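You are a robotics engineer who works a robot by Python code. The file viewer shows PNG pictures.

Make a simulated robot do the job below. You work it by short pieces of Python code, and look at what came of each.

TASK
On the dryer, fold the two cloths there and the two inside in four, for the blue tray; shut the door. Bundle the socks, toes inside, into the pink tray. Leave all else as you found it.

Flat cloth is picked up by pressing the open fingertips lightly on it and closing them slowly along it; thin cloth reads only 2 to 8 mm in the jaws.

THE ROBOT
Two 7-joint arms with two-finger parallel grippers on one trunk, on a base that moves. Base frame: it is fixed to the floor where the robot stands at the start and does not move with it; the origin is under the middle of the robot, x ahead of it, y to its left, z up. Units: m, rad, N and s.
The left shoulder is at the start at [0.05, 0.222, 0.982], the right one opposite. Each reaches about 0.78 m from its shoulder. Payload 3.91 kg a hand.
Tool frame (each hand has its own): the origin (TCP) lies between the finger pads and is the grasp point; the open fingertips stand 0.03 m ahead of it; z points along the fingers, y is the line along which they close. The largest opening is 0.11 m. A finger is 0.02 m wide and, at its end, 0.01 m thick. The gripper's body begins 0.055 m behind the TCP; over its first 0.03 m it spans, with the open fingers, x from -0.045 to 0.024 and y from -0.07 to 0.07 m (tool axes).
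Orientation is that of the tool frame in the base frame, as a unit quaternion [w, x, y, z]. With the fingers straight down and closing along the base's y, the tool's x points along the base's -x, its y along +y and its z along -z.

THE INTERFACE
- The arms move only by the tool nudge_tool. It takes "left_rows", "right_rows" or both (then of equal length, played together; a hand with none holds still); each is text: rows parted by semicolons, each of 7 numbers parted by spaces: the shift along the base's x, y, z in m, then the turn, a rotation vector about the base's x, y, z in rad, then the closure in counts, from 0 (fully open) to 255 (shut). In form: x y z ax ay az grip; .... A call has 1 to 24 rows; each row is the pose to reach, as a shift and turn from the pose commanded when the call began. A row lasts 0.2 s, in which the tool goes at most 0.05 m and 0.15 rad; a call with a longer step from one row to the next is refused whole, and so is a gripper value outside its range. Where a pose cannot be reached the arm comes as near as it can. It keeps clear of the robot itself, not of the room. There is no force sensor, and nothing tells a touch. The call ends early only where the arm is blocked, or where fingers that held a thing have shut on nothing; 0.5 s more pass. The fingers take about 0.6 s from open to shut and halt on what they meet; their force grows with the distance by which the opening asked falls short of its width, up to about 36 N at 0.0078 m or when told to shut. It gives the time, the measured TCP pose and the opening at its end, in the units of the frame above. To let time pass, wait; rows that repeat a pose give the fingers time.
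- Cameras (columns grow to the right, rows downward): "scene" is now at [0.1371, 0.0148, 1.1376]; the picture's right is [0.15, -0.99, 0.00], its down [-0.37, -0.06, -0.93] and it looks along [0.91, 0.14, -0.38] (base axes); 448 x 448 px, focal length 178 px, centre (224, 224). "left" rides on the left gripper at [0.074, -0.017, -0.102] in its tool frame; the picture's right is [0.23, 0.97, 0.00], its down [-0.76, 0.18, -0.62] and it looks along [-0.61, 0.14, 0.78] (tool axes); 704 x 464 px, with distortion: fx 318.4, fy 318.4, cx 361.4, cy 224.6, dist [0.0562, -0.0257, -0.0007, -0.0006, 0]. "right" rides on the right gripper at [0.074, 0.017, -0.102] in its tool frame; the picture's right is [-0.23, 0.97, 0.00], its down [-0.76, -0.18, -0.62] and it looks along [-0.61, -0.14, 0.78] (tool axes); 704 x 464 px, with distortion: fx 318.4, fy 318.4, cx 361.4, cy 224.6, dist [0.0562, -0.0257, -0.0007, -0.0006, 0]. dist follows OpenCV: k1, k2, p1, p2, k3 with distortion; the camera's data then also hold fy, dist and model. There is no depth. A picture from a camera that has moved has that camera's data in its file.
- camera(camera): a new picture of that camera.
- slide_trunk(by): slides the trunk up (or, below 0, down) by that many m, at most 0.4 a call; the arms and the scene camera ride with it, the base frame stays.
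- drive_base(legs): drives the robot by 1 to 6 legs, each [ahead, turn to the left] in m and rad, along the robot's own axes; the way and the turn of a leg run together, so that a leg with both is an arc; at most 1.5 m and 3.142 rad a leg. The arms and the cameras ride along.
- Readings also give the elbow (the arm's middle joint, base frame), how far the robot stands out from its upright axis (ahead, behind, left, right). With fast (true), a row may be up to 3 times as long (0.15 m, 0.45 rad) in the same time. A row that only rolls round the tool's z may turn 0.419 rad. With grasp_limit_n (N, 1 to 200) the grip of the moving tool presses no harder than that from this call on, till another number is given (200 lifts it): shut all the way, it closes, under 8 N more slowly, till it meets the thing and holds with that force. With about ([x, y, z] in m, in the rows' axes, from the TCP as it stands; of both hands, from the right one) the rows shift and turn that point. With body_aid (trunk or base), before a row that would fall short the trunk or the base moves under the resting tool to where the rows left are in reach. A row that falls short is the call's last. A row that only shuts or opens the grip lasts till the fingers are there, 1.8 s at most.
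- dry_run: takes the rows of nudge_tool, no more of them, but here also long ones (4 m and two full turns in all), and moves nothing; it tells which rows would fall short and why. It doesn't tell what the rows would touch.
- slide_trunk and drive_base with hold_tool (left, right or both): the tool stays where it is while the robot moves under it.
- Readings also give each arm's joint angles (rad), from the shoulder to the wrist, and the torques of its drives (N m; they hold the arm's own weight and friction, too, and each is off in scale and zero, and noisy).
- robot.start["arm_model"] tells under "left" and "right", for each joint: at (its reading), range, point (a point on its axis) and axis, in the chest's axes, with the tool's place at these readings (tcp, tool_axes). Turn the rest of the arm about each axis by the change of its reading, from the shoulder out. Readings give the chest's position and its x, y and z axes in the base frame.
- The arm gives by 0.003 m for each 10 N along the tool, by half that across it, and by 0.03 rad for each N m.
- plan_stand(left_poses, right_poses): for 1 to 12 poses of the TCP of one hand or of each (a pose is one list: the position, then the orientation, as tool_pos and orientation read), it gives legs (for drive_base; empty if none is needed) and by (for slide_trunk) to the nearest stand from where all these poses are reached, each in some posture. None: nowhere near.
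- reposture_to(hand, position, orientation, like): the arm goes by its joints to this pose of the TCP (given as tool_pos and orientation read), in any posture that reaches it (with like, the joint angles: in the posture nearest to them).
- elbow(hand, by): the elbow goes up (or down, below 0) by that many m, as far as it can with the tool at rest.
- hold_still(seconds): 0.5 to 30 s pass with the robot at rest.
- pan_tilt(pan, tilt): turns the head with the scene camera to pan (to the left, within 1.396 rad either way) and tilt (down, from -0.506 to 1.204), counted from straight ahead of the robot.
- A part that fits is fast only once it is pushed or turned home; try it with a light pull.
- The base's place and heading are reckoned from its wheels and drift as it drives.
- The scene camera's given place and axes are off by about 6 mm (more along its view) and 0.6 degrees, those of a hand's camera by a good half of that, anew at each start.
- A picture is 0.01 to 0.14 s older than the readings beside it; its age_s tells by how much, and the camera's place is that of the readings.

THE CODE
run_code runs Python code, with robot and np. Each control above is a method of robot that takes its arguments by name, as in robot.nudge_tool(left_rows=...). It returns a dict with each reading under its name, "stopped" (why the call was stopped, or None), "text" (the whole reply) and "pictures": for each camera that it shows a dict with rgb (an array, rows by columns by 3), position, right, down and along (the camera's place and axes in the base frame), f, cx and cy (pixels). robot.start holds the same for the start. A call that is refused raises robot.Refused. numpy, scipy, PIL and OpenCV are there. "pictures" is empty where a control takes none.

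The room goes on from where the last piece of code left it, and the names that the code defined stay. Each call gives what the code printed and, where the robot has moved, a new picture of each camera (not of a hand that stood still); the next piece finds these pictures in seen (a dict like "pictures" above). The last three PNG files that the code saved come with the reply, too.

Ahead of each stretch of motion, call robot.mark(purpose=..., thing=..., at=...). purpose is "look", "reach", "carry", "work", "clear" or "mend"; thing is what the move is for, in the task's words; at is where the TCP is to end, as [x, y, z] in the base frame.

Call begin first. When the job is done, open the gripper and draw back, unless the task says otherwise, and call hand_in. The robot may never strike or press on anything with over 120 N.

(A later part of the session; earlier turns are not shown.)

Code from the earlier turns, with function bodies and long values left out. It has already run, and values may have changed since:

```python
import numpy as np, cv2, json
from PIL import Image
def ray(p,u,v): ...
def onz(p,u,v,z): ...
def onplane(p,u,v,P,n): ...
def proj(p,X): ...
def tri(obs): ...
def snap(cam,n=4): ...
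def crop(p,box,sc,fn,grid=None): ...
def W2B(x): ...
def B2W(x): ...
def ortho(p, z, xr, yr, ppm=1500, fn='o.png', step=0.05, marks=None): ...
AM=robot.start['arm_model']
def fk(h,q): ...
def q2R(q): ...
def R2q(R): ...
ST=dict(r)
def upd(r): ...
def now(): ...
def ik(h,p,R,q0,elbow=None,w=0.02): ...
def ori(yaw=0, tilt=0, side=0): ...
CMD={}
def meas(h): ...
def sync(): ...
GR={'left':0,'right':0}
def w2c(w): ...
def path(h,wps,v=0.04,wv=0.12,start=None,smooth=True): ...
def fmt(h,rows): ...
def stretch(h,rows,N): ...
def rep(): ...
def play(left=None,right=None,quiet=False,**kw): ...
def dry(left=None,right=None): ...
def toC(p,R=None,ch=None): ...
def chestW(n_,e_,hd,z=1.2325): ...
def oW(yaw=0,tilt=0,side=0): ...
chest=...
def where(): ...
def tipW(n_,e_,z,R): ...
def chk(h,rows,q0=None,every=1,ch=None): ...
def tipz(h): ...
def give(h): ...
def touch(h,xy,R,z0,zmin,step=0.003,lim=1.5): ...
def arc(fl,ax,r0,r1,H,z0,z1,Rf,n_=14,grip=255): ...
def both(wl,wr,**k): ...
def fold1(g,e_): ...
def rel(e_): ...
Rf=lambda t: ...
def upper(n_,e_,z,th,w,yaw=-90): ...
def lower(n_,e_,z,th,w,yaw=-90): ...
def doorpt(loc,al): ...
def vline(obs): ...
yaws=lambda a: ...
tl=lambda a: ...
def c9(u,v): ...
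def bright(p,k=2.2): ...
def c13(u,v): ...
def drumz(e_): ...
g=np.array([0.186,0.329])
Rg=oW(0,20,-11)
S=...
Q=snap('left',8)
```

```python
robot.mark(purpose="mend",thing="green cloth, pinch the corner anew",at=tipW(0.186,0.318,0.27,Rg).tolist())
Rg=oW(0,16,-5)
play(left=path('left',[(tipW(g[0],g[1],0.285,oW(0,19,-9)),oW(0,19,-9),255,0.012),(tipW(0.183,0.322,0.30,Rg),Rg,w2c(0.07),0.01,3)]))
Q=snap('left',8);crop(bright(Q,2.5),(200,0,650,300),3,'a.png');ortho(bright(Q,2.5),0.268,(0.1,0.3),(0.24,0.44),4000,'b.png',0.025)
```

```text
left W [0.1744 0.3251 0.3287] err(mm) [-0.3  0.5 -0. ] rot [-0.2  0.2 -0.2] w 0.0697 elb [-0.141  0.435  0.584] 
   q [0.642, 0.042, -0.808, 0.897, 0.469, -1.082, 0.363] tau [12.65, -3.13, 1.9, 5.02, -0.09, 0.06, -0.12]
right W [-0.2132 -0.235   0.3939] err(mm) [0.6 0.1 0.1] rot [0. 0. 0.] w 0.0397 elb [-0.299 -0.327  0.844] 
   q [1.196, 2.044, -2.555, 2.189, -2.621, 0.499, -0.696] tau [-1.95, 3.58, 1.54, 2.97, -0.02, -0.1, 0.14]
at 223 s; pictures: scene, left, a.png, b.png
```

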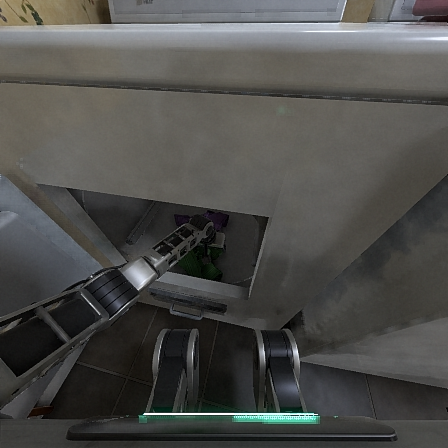

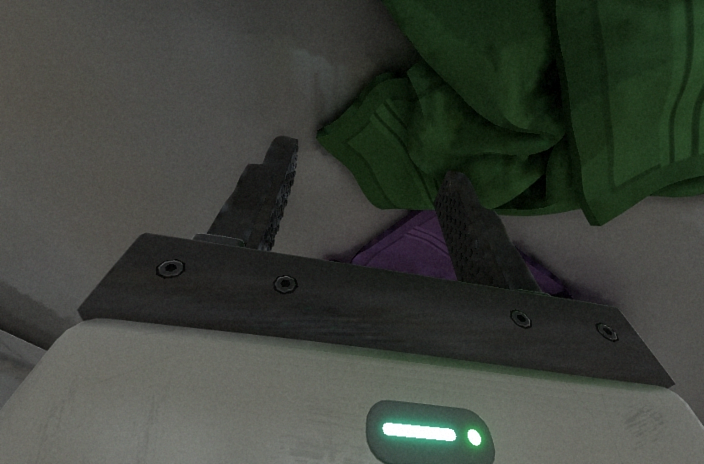

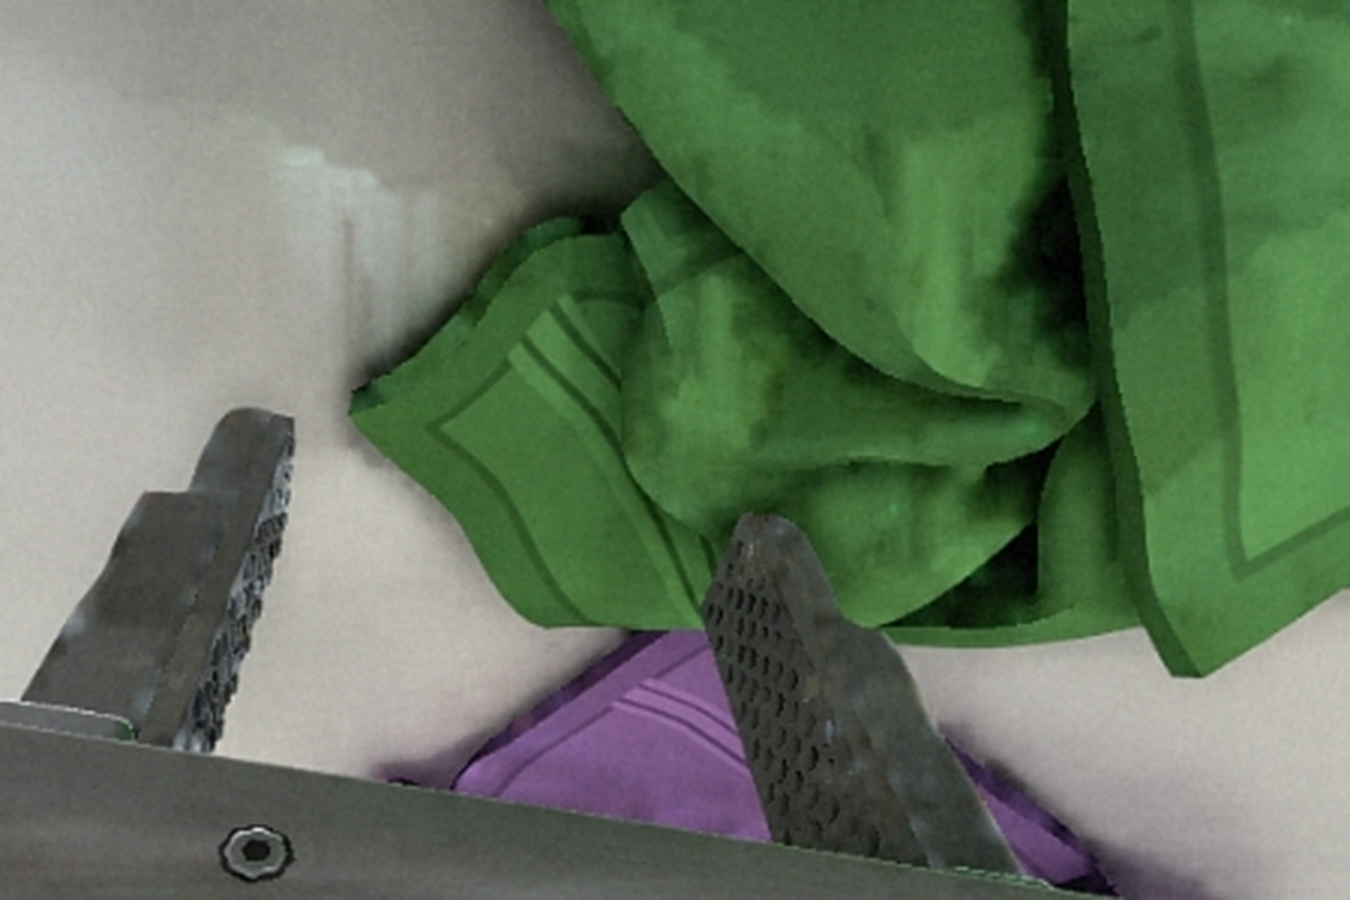

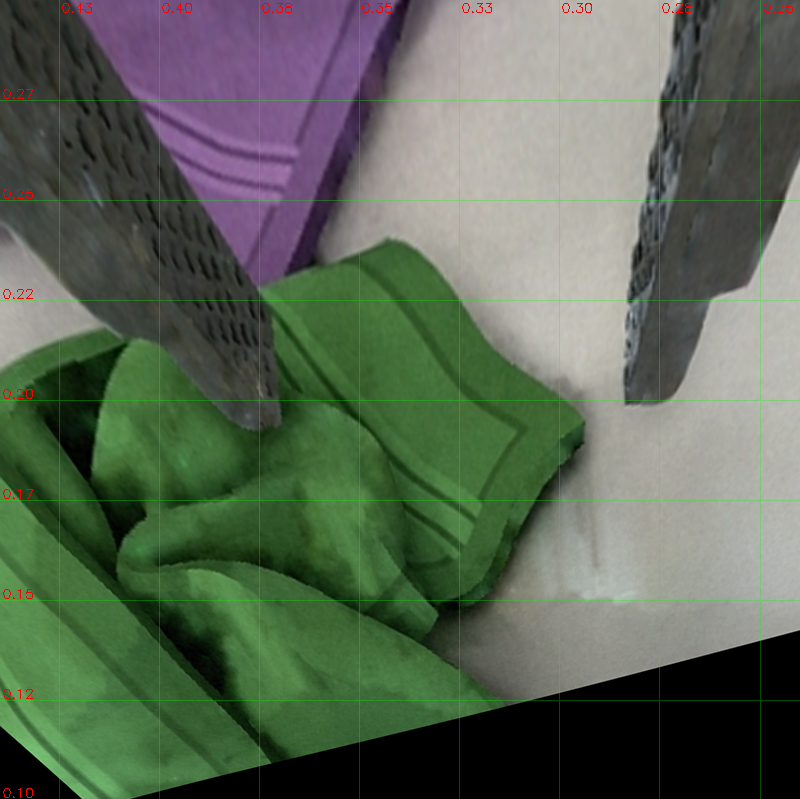

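```python
r=upd(robot.slide_trunk(by=-0.054,hold_tool='left'));print(r['stopped']);sync();where();rep()
g=np.array([0.208,0.324]);Rg=oW(0,12,-6)
r=dry(left=path('left',[(tipW(*g,0.258,Rg),Rg,w2c(0.062),0.02)]))
```

```text
None
base [-0.3305  0.1724  0.    ] 12.10551902986152 chest z 0.7831
left W [0.1747 0.3245 0.3287] err(mm) [0. 0. 0.] rot [0. 0. 0.] w 0.0697 elb [-0.143  0.446  0.553] 
   q [0.644, 0.079, -0.801, 1.035, 0.471, -1.192, 0.398] tau [12.36, -3.22, 2.66, 4.86, -0.12, 0.24, -0.23]
right W [-0.2134 -0.2351  0.3626] err(mm) [0. 0. 0.] rot [0. 0. 0.] w 0.0397 elb [-0.299 -0.327  0.813] 
   q [1.199, 2.042, -2.557, 2.187, -2.621, 0.499, -0.696] tau [-1.98, 3.29, 1.41, 2.62, -0.1, -0.16, 0.18]
every row is in reach
at 224 s; pictures: scene, right
```

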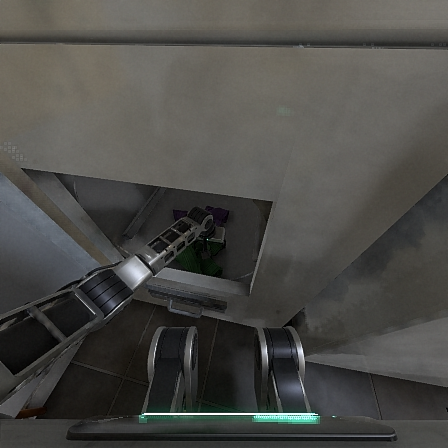

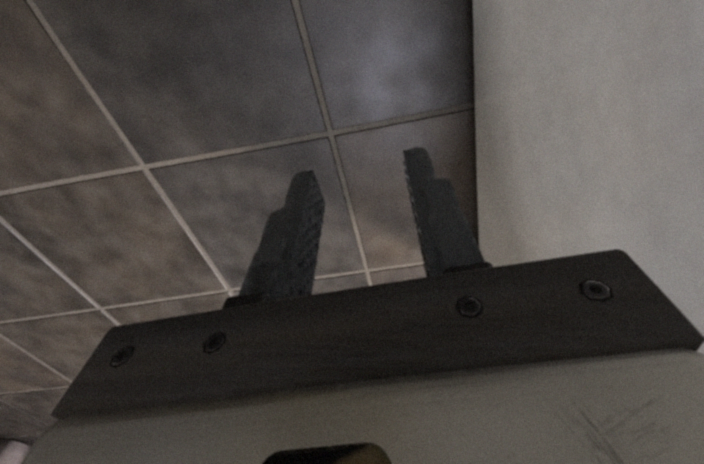

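```python
play(left=path('left',[(tipW(*g,0.285,Rg),Rg,w2c(0.062),0.012)]),quiet=True)
zc=touch('left',g,Rg,0.268,0.25,step=0.004,lim=2.2);rep()
Q=snap('left',4);crop(bright(Q,2.5),(200,0,650,300),2.5,'a.png')
play(left=path('left',[(tipW(*g,zc-0.002,Rg),Rg,255,0.04,10),(None,None,255,0.04,2)]))
Q=snap('left',4);crop(bright(Q,2.5),(200,0,650,300),2.5,'b.png')
```

```text
cmd 0.2680 tip 0.2703 give 2.3 [10.84, -3.04, 0.29, 3.99, 0.02, 0.23, -0.03] [ 0.1 -0.3  0.1]
left W [0.2024 0.327  0.2995] err(mm) [ 0.6 -0.2  2.3] rot [ 0.1 -0.3  0.1] w 0.0618 elb [-0.1    0.404  0.59 ] 
   q [0.81, -0.093, -0.764, 0.522, 0.552, -1.023, 0.222] tau [10.84, -3.04, 0.29, 3.99, 0.02, 0.23, -0.03]
right W [-0.2133 -0.2351  0.3624] err(mm) [ 0.1 -0.  -0.2] rot [-0.1 -0.1 -0. ] w 0.0397 elb [-0.299 -0.327  0.813] 
   q [1.201, 2.042, -2.56, 2.185, -2.621, 0.499, -0.695] tau [-1.97, 3.16, 1.35, 2.56, -0.08, -0.1, 0.16]
left W [0.2044 0.3284 0.3007] err(mm) [2.6 1.3 5.5] rot [ 0.3 -0.7  0. ] w 0.0024 elb [-0.098  0.403  0.592] 
   q [0.819, -0.098, -0.764, 0.508, 0.548, -1.021, 0.218] tau [7.63, -4.33, 0.35, 2.68, 0.7, -0.26, -0.06]
right W [-0.2133 -0.2351  0.3622] err(mm) [ 0.1 -0.  -0.4] rot [-0.1 -0.1 -0. ] w 0.0397 elb [-0.299 -0.327  0.813] 
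   q [1.201, 2.042, -2.56, 2.185, -2.621, 0.499, -0.695] tau [-2.29, 3.82, 1.7, 3.08, -0.02, -0.08, 0.13]
at 231 s; pictures: scene, left, a.png, b.png
```

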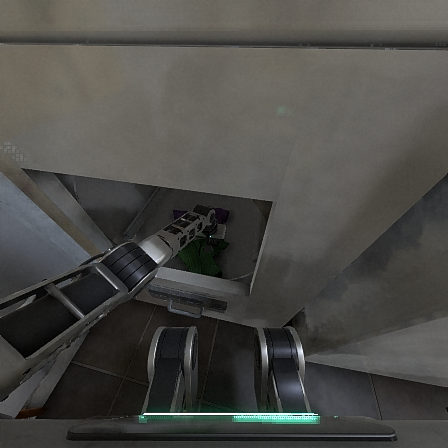

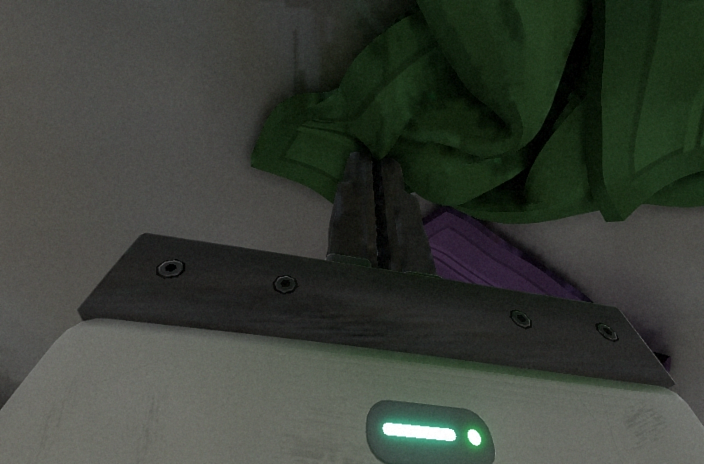

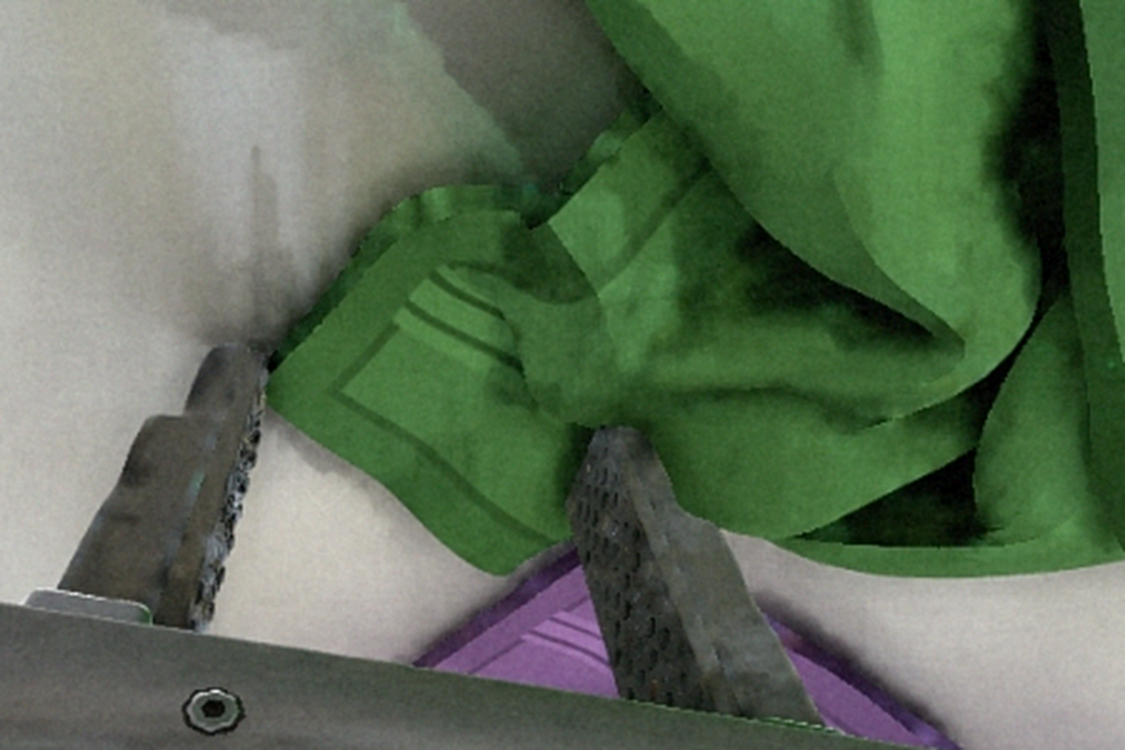

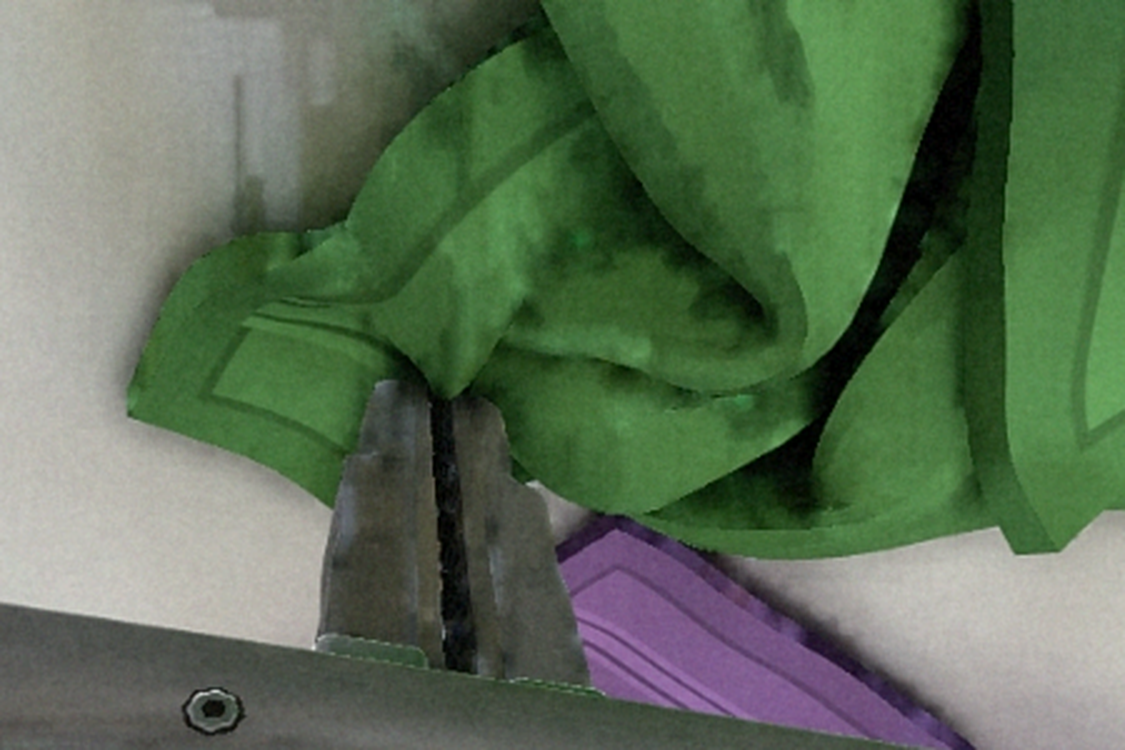

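```python
robot.mark(purpose="carry",thing="green cloth to the dryer top",at=W2B([0.1,0.5,1.0]).tolist())
Ru=oW(0,45,-3)
rows=path('left',[(tipW(g[0]-0.005,g[1]+0.005,0.30,Rg),Rg,255,0.012),(tipW(0.19,0.36,0.42,oW(0,28,-4)),oW(0,28,-4),255,0.025),(tipW(0.17,0.37,0.52,Ru),Ru,255,0.025)])
chk('left',rows,every=3)
play(left=rows)
Q=snap('left',4);crop(bright(Q,2.2),(200,0,650,300),2.5,'b.png');S=snap('scene',4);crop(bright(S,1.8),(110,170,290,330),7,'a.png')
```

```text
0 [0.2   0.329 0.307] [ 0.79 -0.06 -0.76  0.61  0.55 -1.07  0.24] err 0.0000 0.000 elb [-0.1   0.41  0.59]
3 [0.193 0.338 0.353] [ 0.71  0.08 -0.76  1.    0.51 -1.24  0.35] err 0.0000 0.000 elb [-0.13  0.45  0.57]
6 [0.18  0.356 0.423] [ 0.63  0.23 -0.74  1.43  0.45 -1.35  0.45] err 0.0000 0.000 elb [-0.16  0.49  0.55]
9 [0.162 0.367 0.494] [ 0.56  0.35 -0.7   1.77  0.37 -1.39  0.53] err 0.0000 0.000 elb [-0.18  0.52  0.55]
11 [0.149 0.372 0.541] [ 0.53  0.4  -0.67  1.96  0.3  -1.39  0.58] err 0.0000 0.000 elb [-0.2   0.53  0.55]
STOPPED stopped in row 4 (left hand): the held thing left the tool; the commanded pose is now the measured one
clock: 232.0
left_tool_pos: [1.2511, -0.2389, 0.3348]
left_orientation: [0.09, 0.318, 0.94, -0.081]
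left_width: 0.0
left_joint angles: [0.744, 0.016, -0.764, 0.846, 0.525, -1.199, 0.311]
left_joint torques: [13.32, -2.4, 1.69, 4.37, -0.24, 0.11, -0.07]
left_elbow: [1.06, 0.029, 0.574]
right_tool_pos: [0.5833, -0.4485, 0.3624]
right_orientation: [0.002, 0.885, 0.465, 0.002]
right_width: 0.0397
right_joint angles: [1.199, 2.042, -2.559, 2.185, -2.621, 0.499, -0.695]
right_joint torques: [-1.86, 3.31, 1.6, 2.95, -0.03, -0.08, 0.12]
right_elbow: [0.46, -0.471, 0.813]
left joints allow a turn about the tool's z of: [3.491, -0.349]
trunk travel left (down, up): [-0.025, 0.457]
robot x, y, heading: [0.7336, -0.052, -0.431]
stands out: [0.58, 0.29, 0.29, 0.56]
chest position: [0.7328, -0.0543, 0.7831]
chest axes: [[0.9077, -0.4196, 0.0], [0.4196, 0.9077, 0.0], [0.0, 0.0, 1.0]]
head pan, tilt: [0.0, 0.852]
stopped in row 4 (left hand): the held thing left the tool; the commanded pose is now the measured one
left W [0.1958 0.3327 0.3348] err(mm) [  47.   -38.9 -206.4] rot [17.5 27.2 -1.2] w 0.0 elb [-0.118  0.433  0.574] 
   q [0.744, 0.016, -0.764, 0.846, 0.525, -1.199, 0.311] tau [13.32, -2.4, 1.69, 4.37, -0.24, 0.11, -0.07]
right W [-0.2133 -0.2352  0.3624] err(mm) [ 0.1 -0.1 -0.2] rot [0. 0. 0.] w 0.0397 elb [-0.299 -0.327  0.813] 
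   q [1.199, 2.042, -2.559, 2.185, -2.621, 0.499, -0.695] tau [-1.86, 3.31, 1.6, 2.95, -0.03, -0.08, 0.12]
Traceback (most recent call last):
  File "code78", line 6, in <module>
    play(left=rows)
    ~~~~^^^^^^^^^^^
  File "code8", line 59, in play
    raise RuntimeError('stopped')
RuntimeError: stopped
at 232 s; pictures: scene, left
```

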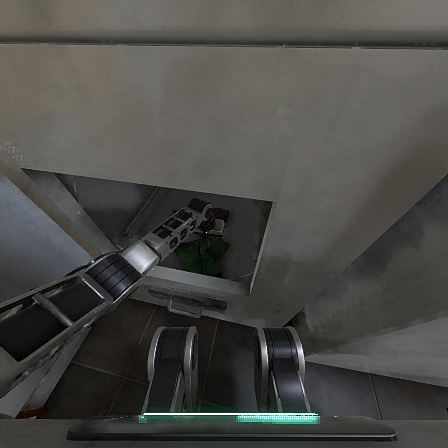

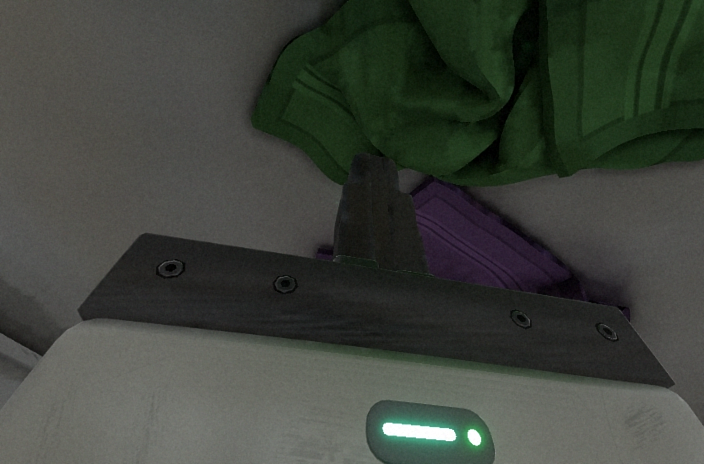

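```python
sync();GR['left']=255
QE=snap('left',6);crop(bright(QE,2.2),(200,0,704,300),2.5,'a.png')
robot.mark(purpose="mend",thing="green cloth, pinch its raised corner",at=W2B([0.17,0.42,0.31]).tolist())
Rt_=oW(0,12,0)
rows=path('left',[(tipW(0.19,0.35,0.335,Rt_),Rt_,w2c(0.04),0.02),(tipW(0.175,0.415,0.35,Rt_),Rt_,w2c(0.075),0.02)])
chk('left',rows,every=2);play(left=rows)
QF=snap('left',6);crop(bright(QF,2.2),(150,0,654,300),2.5,'b.png')
```

```text
0 [0.19  0.341 0.35 ] [ 0.73  0.05 -0.78  0.95  0.49 -1.29  0.36] err 0.0000 0.000 elb [-0.12  0.44  0.57]
2 [0.18  0.366 0.368] [ 0.72  0.13 -0.78  1.09  0.48 -1.39  0.39] err 0.0000 0.000 elb [-0.13  0.46  0.57]
4 [0.173 0.399 0.376] [ 0.7   0.21 -0.75  1.17  0.52 -1.41  0.35] err 0.0000 0.000 elb [-0.14  0.49  0.57]
5 [0.169 0.415 0.379] [ 0.69  0.25 -0.73  1.2   0.54 -1.42  0.34] err 0.0000 0.000 elb [-0.15  0.5   0.57]
left W [0.1694 0.4148 0.3794] err(mm) [ 0.6 -0.2  0.1] rot [-0.4 -0.1 -0.2] w 0.0751 elb [-0.148  0.498  0.566] 
   q [0.684, 0.248, -0.723, 1.201, 0.531, -1.421, 0.328] tau [13.0, -0.63, 2.9, 4.33, -0.22, 0.14, -0.13]
right W [-0.2133 -0.2352  0.3625] err(mm) [0.  0.  0.1] rot [0. 0. 0.] w 0.0397 elb [-0.299 -0.327  0.813] 
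   q [1.199, 2.042, -2.559, 2.185, -2.621, 0.499, -0.696] tau [-2.2, 3.4, 1.59, 2.93, -0.02, -0.07, 0.14]
at 234 s; pictures: scene, left, a.png, b.png
```

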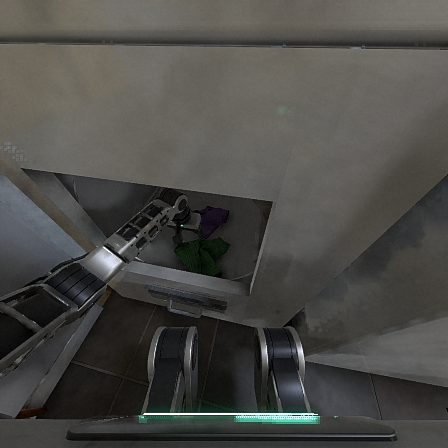

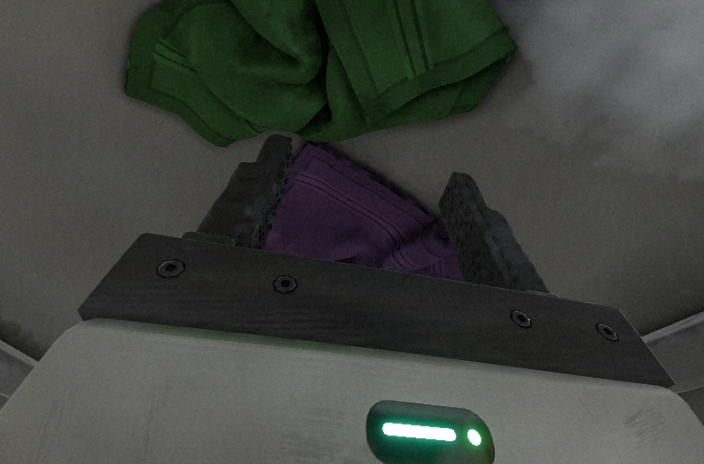

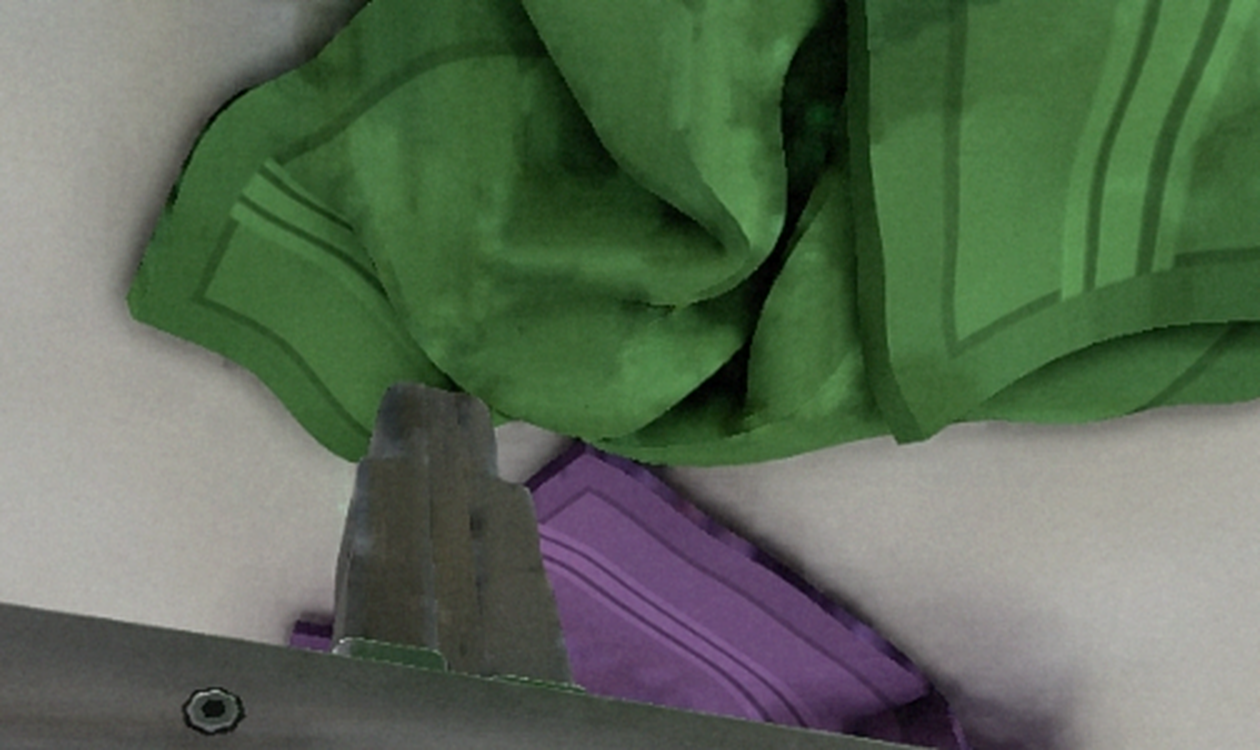

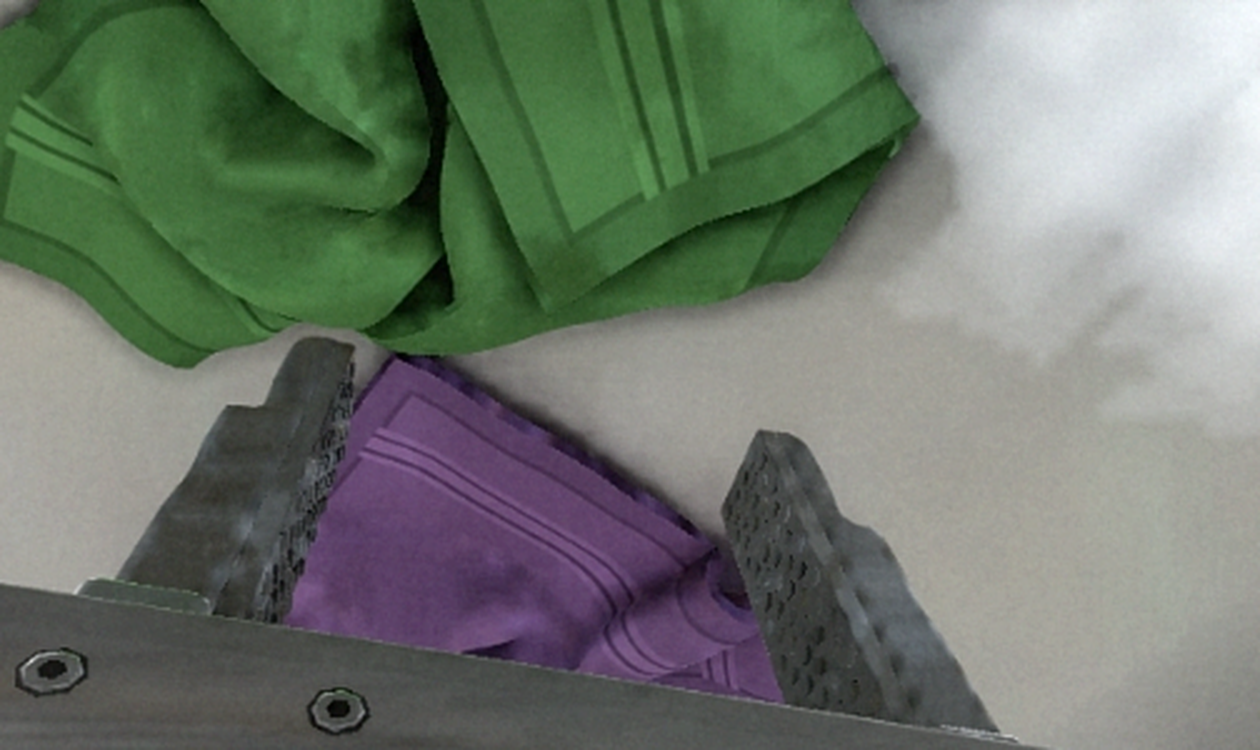

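```python
a=lambda u,v:(QE,200+u/2.5,v/2.5);b=lambda u,v:(QF,150+u/2.5,v/2.5)
for nm,o in dict(tip=[a(925,438),b(548,312)],hem=[a(950,355),b(572,236)],stripe=[a(1062,298),b(645,195)],stripe2=[a(1175,260),b(708,168)],rHem=[a(200,298),b(3,220)],rStripe=[a(268,163),b(25,97)],knot=[a(750,250),b(383,157)],pTip=[a(585,445),b(397,357)],pHem=[a(590,490),b(412,393)],pBend=[a(935,690),b(715,548)]).items():
    X,er=tri(o);print(nm,B2W(X),np.round(er,4))
ortho(bright(QF,2.2),0.295,(0.08,0.3),(0.28,0.52),3500,'a.png',0.025)
r=upd(robot.elbow(hand='left',by=-0.03));print(r['stopped']);rep()
```

```text
tip [0.1797 0.418  0.2991] [0.0012 0.0012]
hem [0.1703 0.4205 0.2839] [0.0003 0.0003]
stripe [0.16   0.4353 0.276 ] [0.0003 0.0003]
stripe2 [0.1506 0.4471 0.2751] [0.001 0.001]
rHem [0.212  0.2793 0.2675] [0.0005 0.0005]
rStripe [0.1789 0.2922 0.2666] [0.0004 0.0004]
knot [0.1603 0.3764 0.2887] [0.0005 0.0005]
pTip [0.2422 0.3807 0.2467] [0.0012 0.0012]
pHem [0.2541 0.3871 0.2497] [0.0005 0.0005]
pBend [0.2783 0.5038 0.2708] [0.0003 0.0003]
None
left W [0.1695 0.4146 0.3796] err(mm) [ 0.8 -0.4  0.3] rot [-0.3  0.  -0.2] w 0.0751 elb [-0.155  0.467  0.551] 
   q [0.607, 0.141, -0.515, 1.199, 0.356, -1.475, 0.206] tau [12.64, -0.43, 1.73, 5.4, -0.26, 0.09, -0.07]
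right W [-0.2134 -0.2351  0.3625] err(mm) [-0.1  0.1  0.1] rot [0. 0. 0.] w 0.0397 elb [-0.299 -0.327  0.813] 
   q [1.203, 2.04, -2.562, 2.183, -2.623, 0.497, -0.695] tau [-1.98, 3.47, 1.39, 2.83, -0.04, -0.08, 0.16]
at 235 s; pictures: scene, a.png
```

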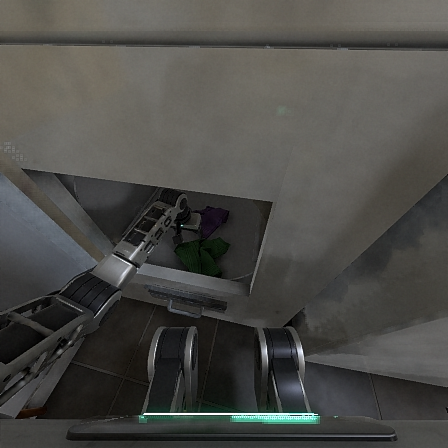

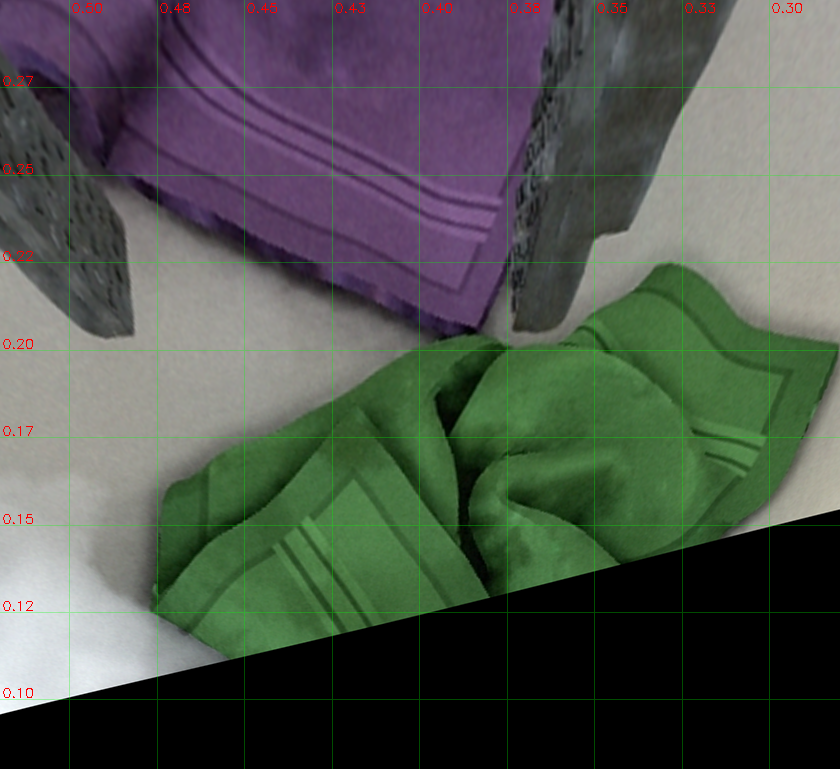

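```python
g=np.array([0.162,0.421]);Rg=oW(0,8,0)
play(left=path('left',[(tipW(*g,0.31,Rg),Rg,w2c(0.066),0.018),(tipW(*g,0.267,Rg),Rg,w2c(0.066),0.012)]))
Q=snap('left',4);crop(bright(Q,2.5),(150,0,650,300),2.4,'a.png')
play(left=path('left',[(None,None,255,0.04,9),(None,None,255,0.04,2)]))
Q=snap('left',4);crop(bright(Q,2.5),(150,0,650,300),2.4,'b.png')
```

```text
left W [0.1593 0.4208 0.2995] err(mm) [ 1.5 -0.2  2.8] rot [-0.1 -0.4 -0.1] w 0.0659 elb [-0.148  0.452  0.552] 
   q [0.618, 0.087, -0.534, 0.881, 0.347, -1.265, 0.14] tau [9.82, -1.27, 1.25, 3.07, -0.34, 0.04, -0.13]
right W [-0.2135 -0.2351  0.3624] err(mm) [-0.1  0.   0. ] rot [-0.1 -0.1 -0. ] w 0.0397 elb [-0.299 -0.327  0.813] 
   q [1.203, 2.04, -2.564, 2.183, -2.623, 0.497, -0.693] tau [-1.93, 3.14, 1.51, 2.64, -0.07, -0.1, 0.17]
left W [0.1593 0.42   0.298 ] err(mm) [ 1.4 -1.   1.3] rot [-0.2  0.1 -0.2] w 0.0078 elb [-0.147  0.451  0.552] 
   q [0.623, 0.084, -0.532, 0.867, 0.353, -1.265, 0.134] tau [10.73, -0.79, 1.31, 3.83, -0.29, -0.14, -0.06]
right W [-0.2133 -0.2352  0.3624] err(mm) [0. 0. 0.] rot [-0.1 -0.1 -0. ] w 0.0397 elb [-0.299 -0.327  0.813] 
   q [1.203, 2.04, -2.562, 2.183, -2.623, 0.497, -0.695] tau [-2.25, 3.76, 1.72, 3.07, -0.03, -0.08, 0.12]
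at 241 s; pictures: scene, left, a.png, b.png
```

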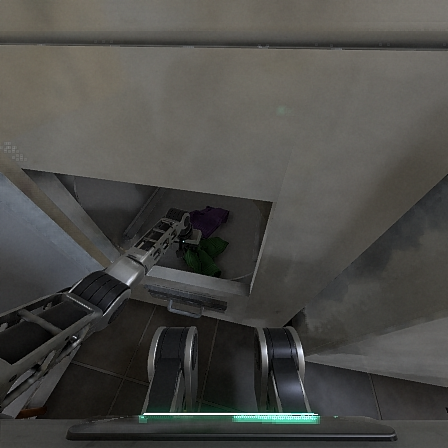

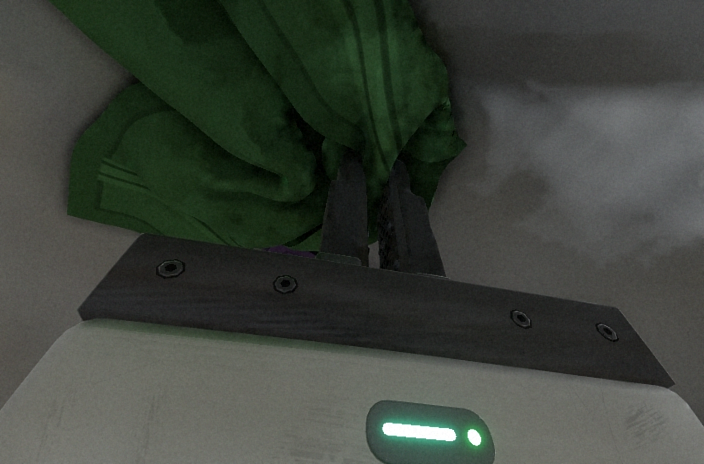

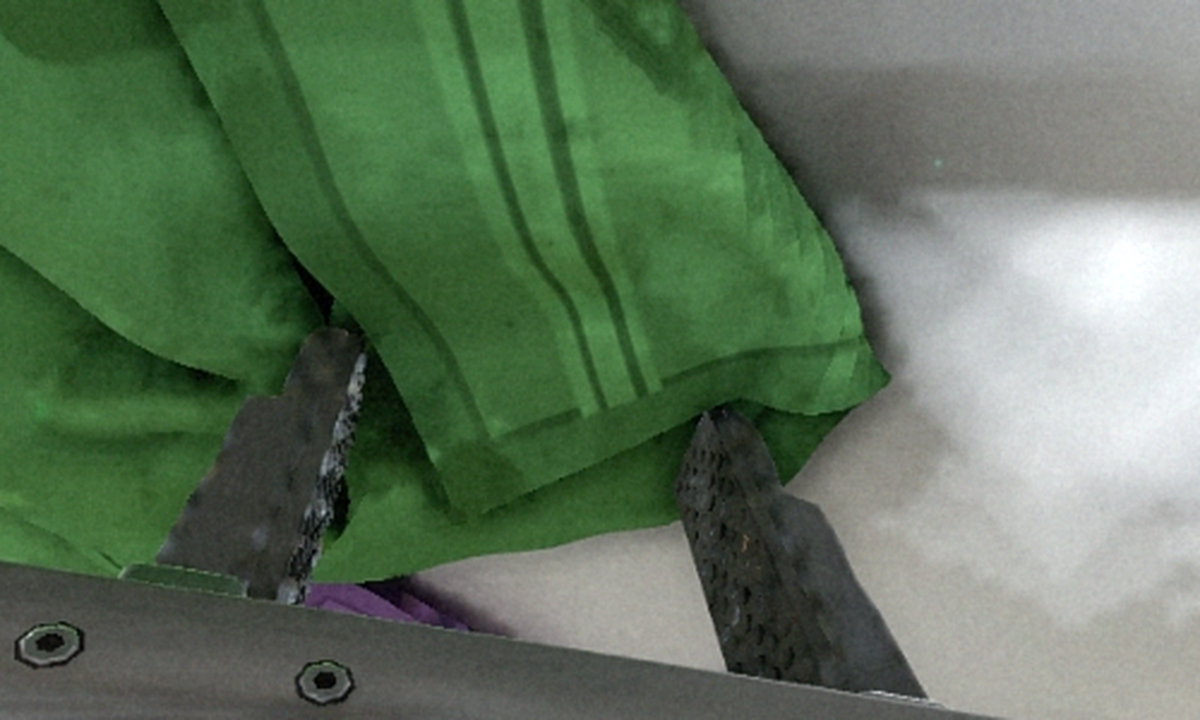

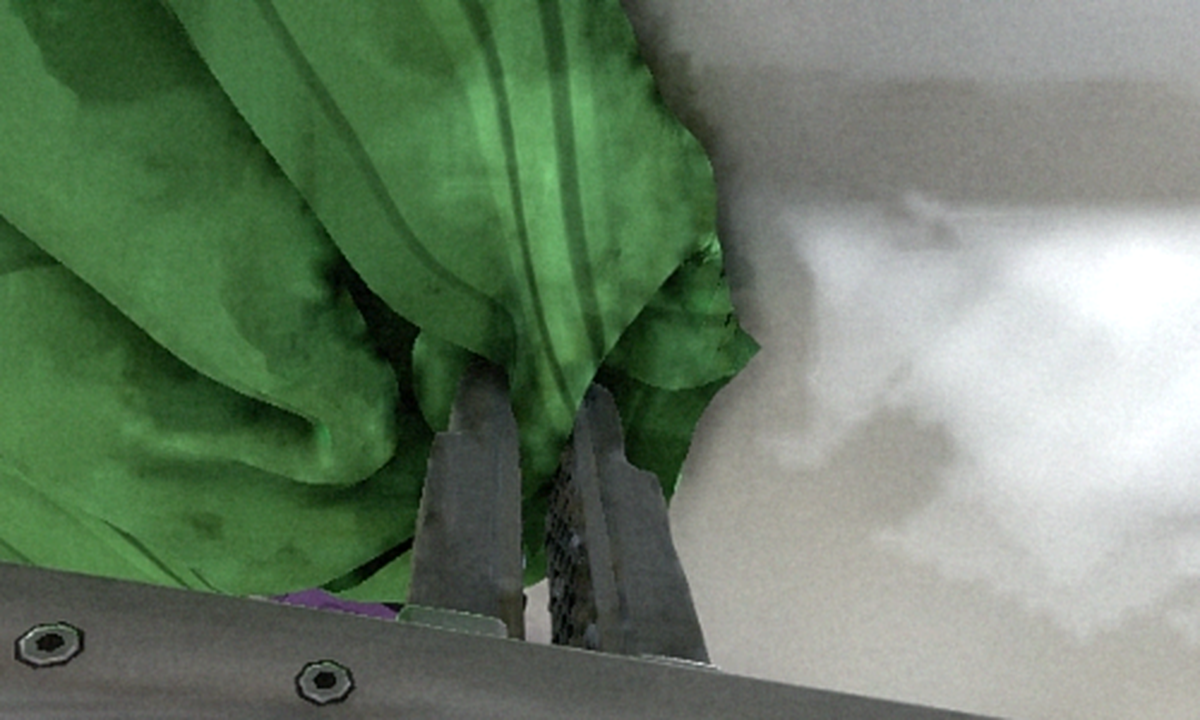

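```python
import inspect
pl=snap('left');ps=snap('scene')
Image.fromarray(bright(pl,1.8)['rgb']).save('a.png');crop(bright(ps,1.5),(0,0,448,448),2,'b.png')
rep();where();print(CMD['left'][0],B2W(CMD['left'][0]),GR)
```

```text
left W [0.1593 0.42   0.298 ] err(mm) [ 1.4 -1.   1.3] rot [-0.2  0.1 -0.2] w 0.0078 elb [-0.147  0.451  0.552] 
   q [0.623, 0.084, -0.532, 0.867, 0.353, -1.265, 0.134] tau [10.73, -0.79, 1.31, 3.83, -0.29, -0.14, -0.06]
right W [-0.2133 -0.2352  0.3624] err(mm) [0. 0. 0.] rot [-0.1 -0.1 -0. ] w 0.0397 elb [-0.299 -0.327  0.813] 
   q [1.203, 2.04, -2.562, 2.183, -2.623, 0.497, -0.695] tau [-2.25, 3.76, 1.72, 3.07, -0.03, -0.08, 0.12]
base [-0.3304  0.1724  0.    ] 12.10551902986152 chest z 0.7837
[ 1.2736 -0.1454  0.2967] [0.1578 0.421  0.2967] {'left': 255.0, 'right': 162.27272727272728}
at 241 s; pictures: a.png, b.png
```

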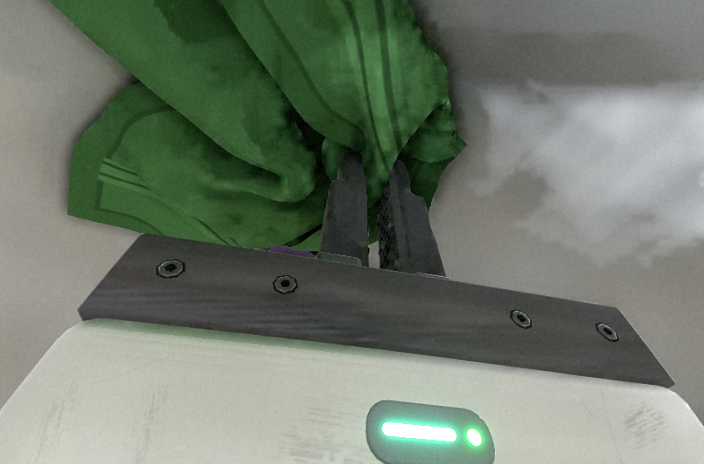

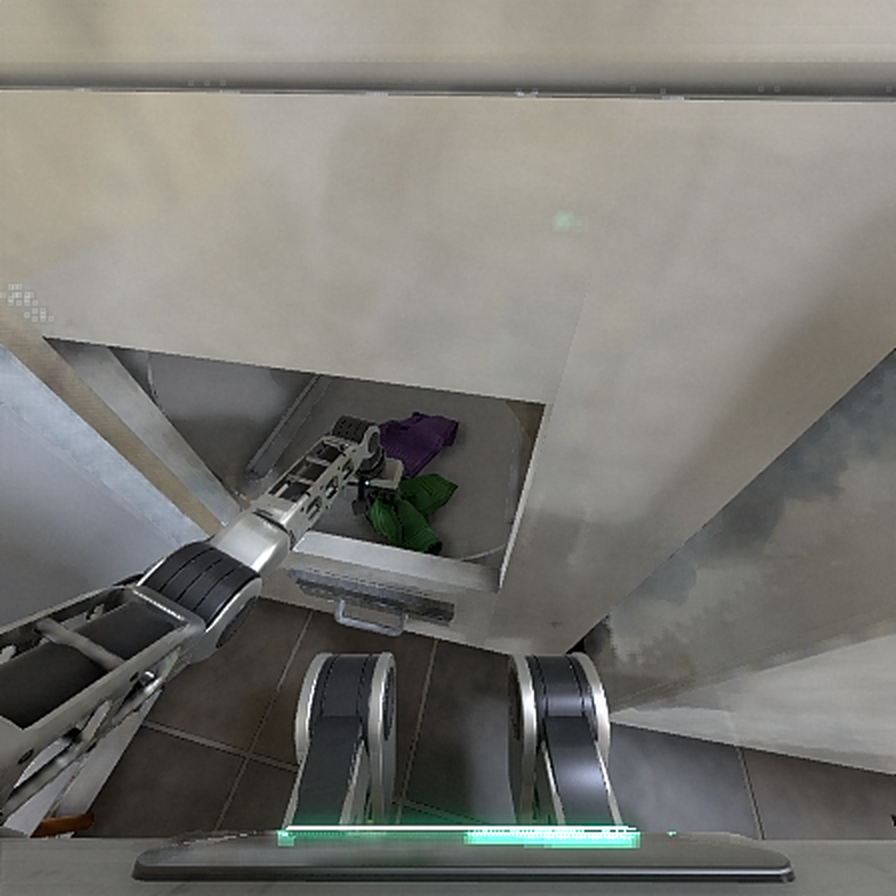

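```python
c,Rc=chest()
q=np.array(ST['left_joint angles']);P,RR,pts=fk('left',q)
for p in pts: print(B2W(c+Rc@p).round(3))
def show(h,q,ch=None):
    c,Rc=chest() if ch is None else ch
    P,RR,pts=fk(h,q);return [B2W(c+Rc@pts[i]).round(3) for i in (3,5)]
wps=[(W2B([0.15,0.40,0.37]),oW(0,22,0),255),(W2B([0.12,0.37,0.45]),oW(0,42,0),255),(W2B([0.05,0.35,0.52]),oW(0,62,0),255),(W2B([-0.05,0.33,0.56]),oW(-10,70,0),255),(W2B([-0.13,0.30,0.62]),oW(-25,70,0),255)]
rows=path('left',wps,v=0.03)
q=np.array(ST['left_joint angles'])
for i,(P,R,g) in enumerate(rows):
    q,ep,er,pts=ik('left',*toC(P,R,(c,Rc)),q,w=0.01)
    print(i,B2W(P).round(3),q.round(2),'%.4f'%ep,show('left',q))
print(AM['left']['range'])
```

```text
[-0.314  0.335  0.784]
[-0.327  0.398  0.784]
[-0.278  0.416  0.711]
[-0.147  0.451  0.552]
[-0.059  0.447  0.519]
[0.133 0.421 0.486]
[0.14  0.421 0.431]
0 [0.155 0.414 0.321] [ 0.54  0.13 -0.53  1.1   0.32 -1.31  0.19] 0.0000 [array([-0.17 ,  0.461,  0.538]), array([0.113, 0.414, 0.506])]
1 [0.153 0.407 0.346] [ 0.48  0.16 -0.53  1.27  0.29 -1.33  0.24] 0.0000 [array([-0.187,  0.467,  0.53 ]), array([0.096, 0.407, 0.527])]
2 [0.15 0.4  0.37] [ 0.43  0.19 -0.53  1.42  0.26 -1.34  0.28] 0.0000 [array([-0.2  ,  0.471,  0.524]), array([0.079, 0.4  , 0.546])]
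3 [0.142 0.392 0.39 ] [ 0.37  0.21 -0.53  1.56  0.22 -1.33  0.32] 0.0000 [array([-0.218,  0.474,  0.517]), array([0.056, 0.392, 0.559])]
4 [0.135 0.385 0.41 ] [ 0.32  0.23 -0.53  1.69  0.17 -1.32  0.35] 0.0000 [array([-0.233,  0.476,  0.512]), array([0.034, 0.385, 0.571])]
5 [0.128 0.378 0.43 ] [ 0.27  0.24 -0.53  1.8   0.12 -1.3   0.38] 0.0000 [array([-0.248,  0.477,  0.507]), array([0.013, 0.377, 0.582])]
6 [0.12 0.37 0.45] [ 0.22  0.25 -0.54  1.9   0.06 -1.27  0.41] 0.0000 [array([-0.261,  0.477,  0.504]), array([-0.007,  0.37 ,  0.591])]
7 [0.102 0.365 0.467] [ 0.15  0.27 -0.55  2.01 -0.01 -1.23  0.44] 0.0000 [array([-0.283,  0.479,  0.5  ]), array([-0.037,  0.365,  0.597])]
8 [0.085 0.36  0.485] [ 0.07  0.29 -0.55  2.12 -0.09 -1.19  0.47] 0.0000 [array([-0.306,  0.48 ,  0.498]), array([-0.065,  0.36 ,  0.602])]
9 [0.067 0.355 0.502] [-0.    0.31 -0.56  2.21 -0.18 -1.14  0.5 ] 0.0000 [array([-0.328,  0.48 ,  0.497]), array([-0.092,  0.355,  0.606])]
10 [0.05 0.35 0.52] [-0.08  0.32 -0.58  2.3  -0.27 -1.08  0.53] 0.0000 [array([-0.351,  0.479,  0.498]), array([-0.118,  0.35 ,  0.609])]
11 [0.025 0.345 0.53 ] [-0.16  0.38 -0.59  2.39 -0.29 -1.03  0.54] 0.0000 [array([-0.375,  0.489,  0.504]), array([-0.146,  0.353,  0.613])]
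12 [-0.    0.34  0.54] [-0.25  0.43 -0.59  2.47 -0.32 -0.98  0.54] 0.0000 [array([-0.401,  0.499,  0.513]), array([-0.173,  0.355,  0.617])]
13 [-0.025  0.335  0.55 ] [-0.3   0.53 -0.65  2.5  -0.44 -0.89  0.67] 0.0093 [array([-0.417,  0.522,  0.528]), array([-0.196,  0.356,  0.61 ])]
14 [-0.05  0.33  0.56] [ 0.01  0.85 -1.1   2.5  -0.78 -1.    1.21] 0.0215 [array([-0.361,  0.607,  0.574]), array([-0.22 ,  0.355,  0.594])]
15 [-0.07   0.322  0.575] [ 0.54  0.94 -1.73  2.5  -0.95 -1.22  1.54] 0.0349 [array([-0.281,  0.641,  0.618]), array([-0.237,  0.357,  0.585])]
16 [-0.09   0.315  0.59 ] [ 0.8   0.9  -2.09  2.5  -1.08 -1.34  1.68] 0.0462 [array([-0.24 ,  0.643,  0.638]), array([-0.255,  0.361,  0.577])]
17 [-0.11   0.308  0.605] [ 0.86  0.88 -2.25  2.5  -1.22 -1.37  1.73] 0.0559 [array([-0.231,  0.642,  0.642]), array([-0.274,  0.365,  0.571])]
18 [-0.13  0.3   0.62] [ 0.82  0.89 -2.31  2.5  -1.38 -1.35  1.74] 0.0647 [array([-0.24 ,  0.643,  0.638]), array([-0.294,  0.368,  0.566])]
[[-1.15192, 2.96706], [-0.40143, 2.56563], [-2.56563, 2.56563], [0.03491, 2.51327], [-2.86234, 2.86234], [-2.00713, 2.00713], [-3.00197, 3.00197]]
at 241 s; pictures: none, as the robot has not moved
```

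```python
robot.mark(purpose='carry',thing='green cloth from the dryer',at=list(W2B([0.13,0.37,0.44])))
rows=path('left',[(W2B([0.155,0.405,0.36]),oW(0,18,0),255,0.022),(W2B([0.145,0.38,0.42]),oW(0,32,0),255,0.03)])
play(left=rows)
pl=snap('left',2);ps=snap('scene',2)
Image.fromarray(bright(pl,1.8)['rgb']).save('a.png');crop(bright(ps,1.5),(100,150,324,330),4,'b.png')
```

```text
left W [0.1459 0.3795 0.4201] err(mm) [ 0.9 -0.5  0.1] rot [ 0.1 -0.1 -0. ] w 0.0078 elb [-0.22   0.472  0.515] 
   q [0.363, 0.206, -0.538, 1.663, 0.175, -1.34, 0.356] tau [9.34, -1.39, 1.81, 5.94, -0.33, 0.38, -0.12]
right W [-0.2133 -0.2352  0.3625] err(mm) [0.  0.  0.1] rot [0. 0. 0.] w 0.0397 elb [-0.299 -0.327  0.813] 
   q [1.203, 2.04, -2.562, 2.183, -2.623, 0.497, -0.695] tau [-2.25, 3.46, 1.67, 3.23, -0.01, -0.06, 0.12]
at 243 s; pictures: scene, left, a.png, b.png
```

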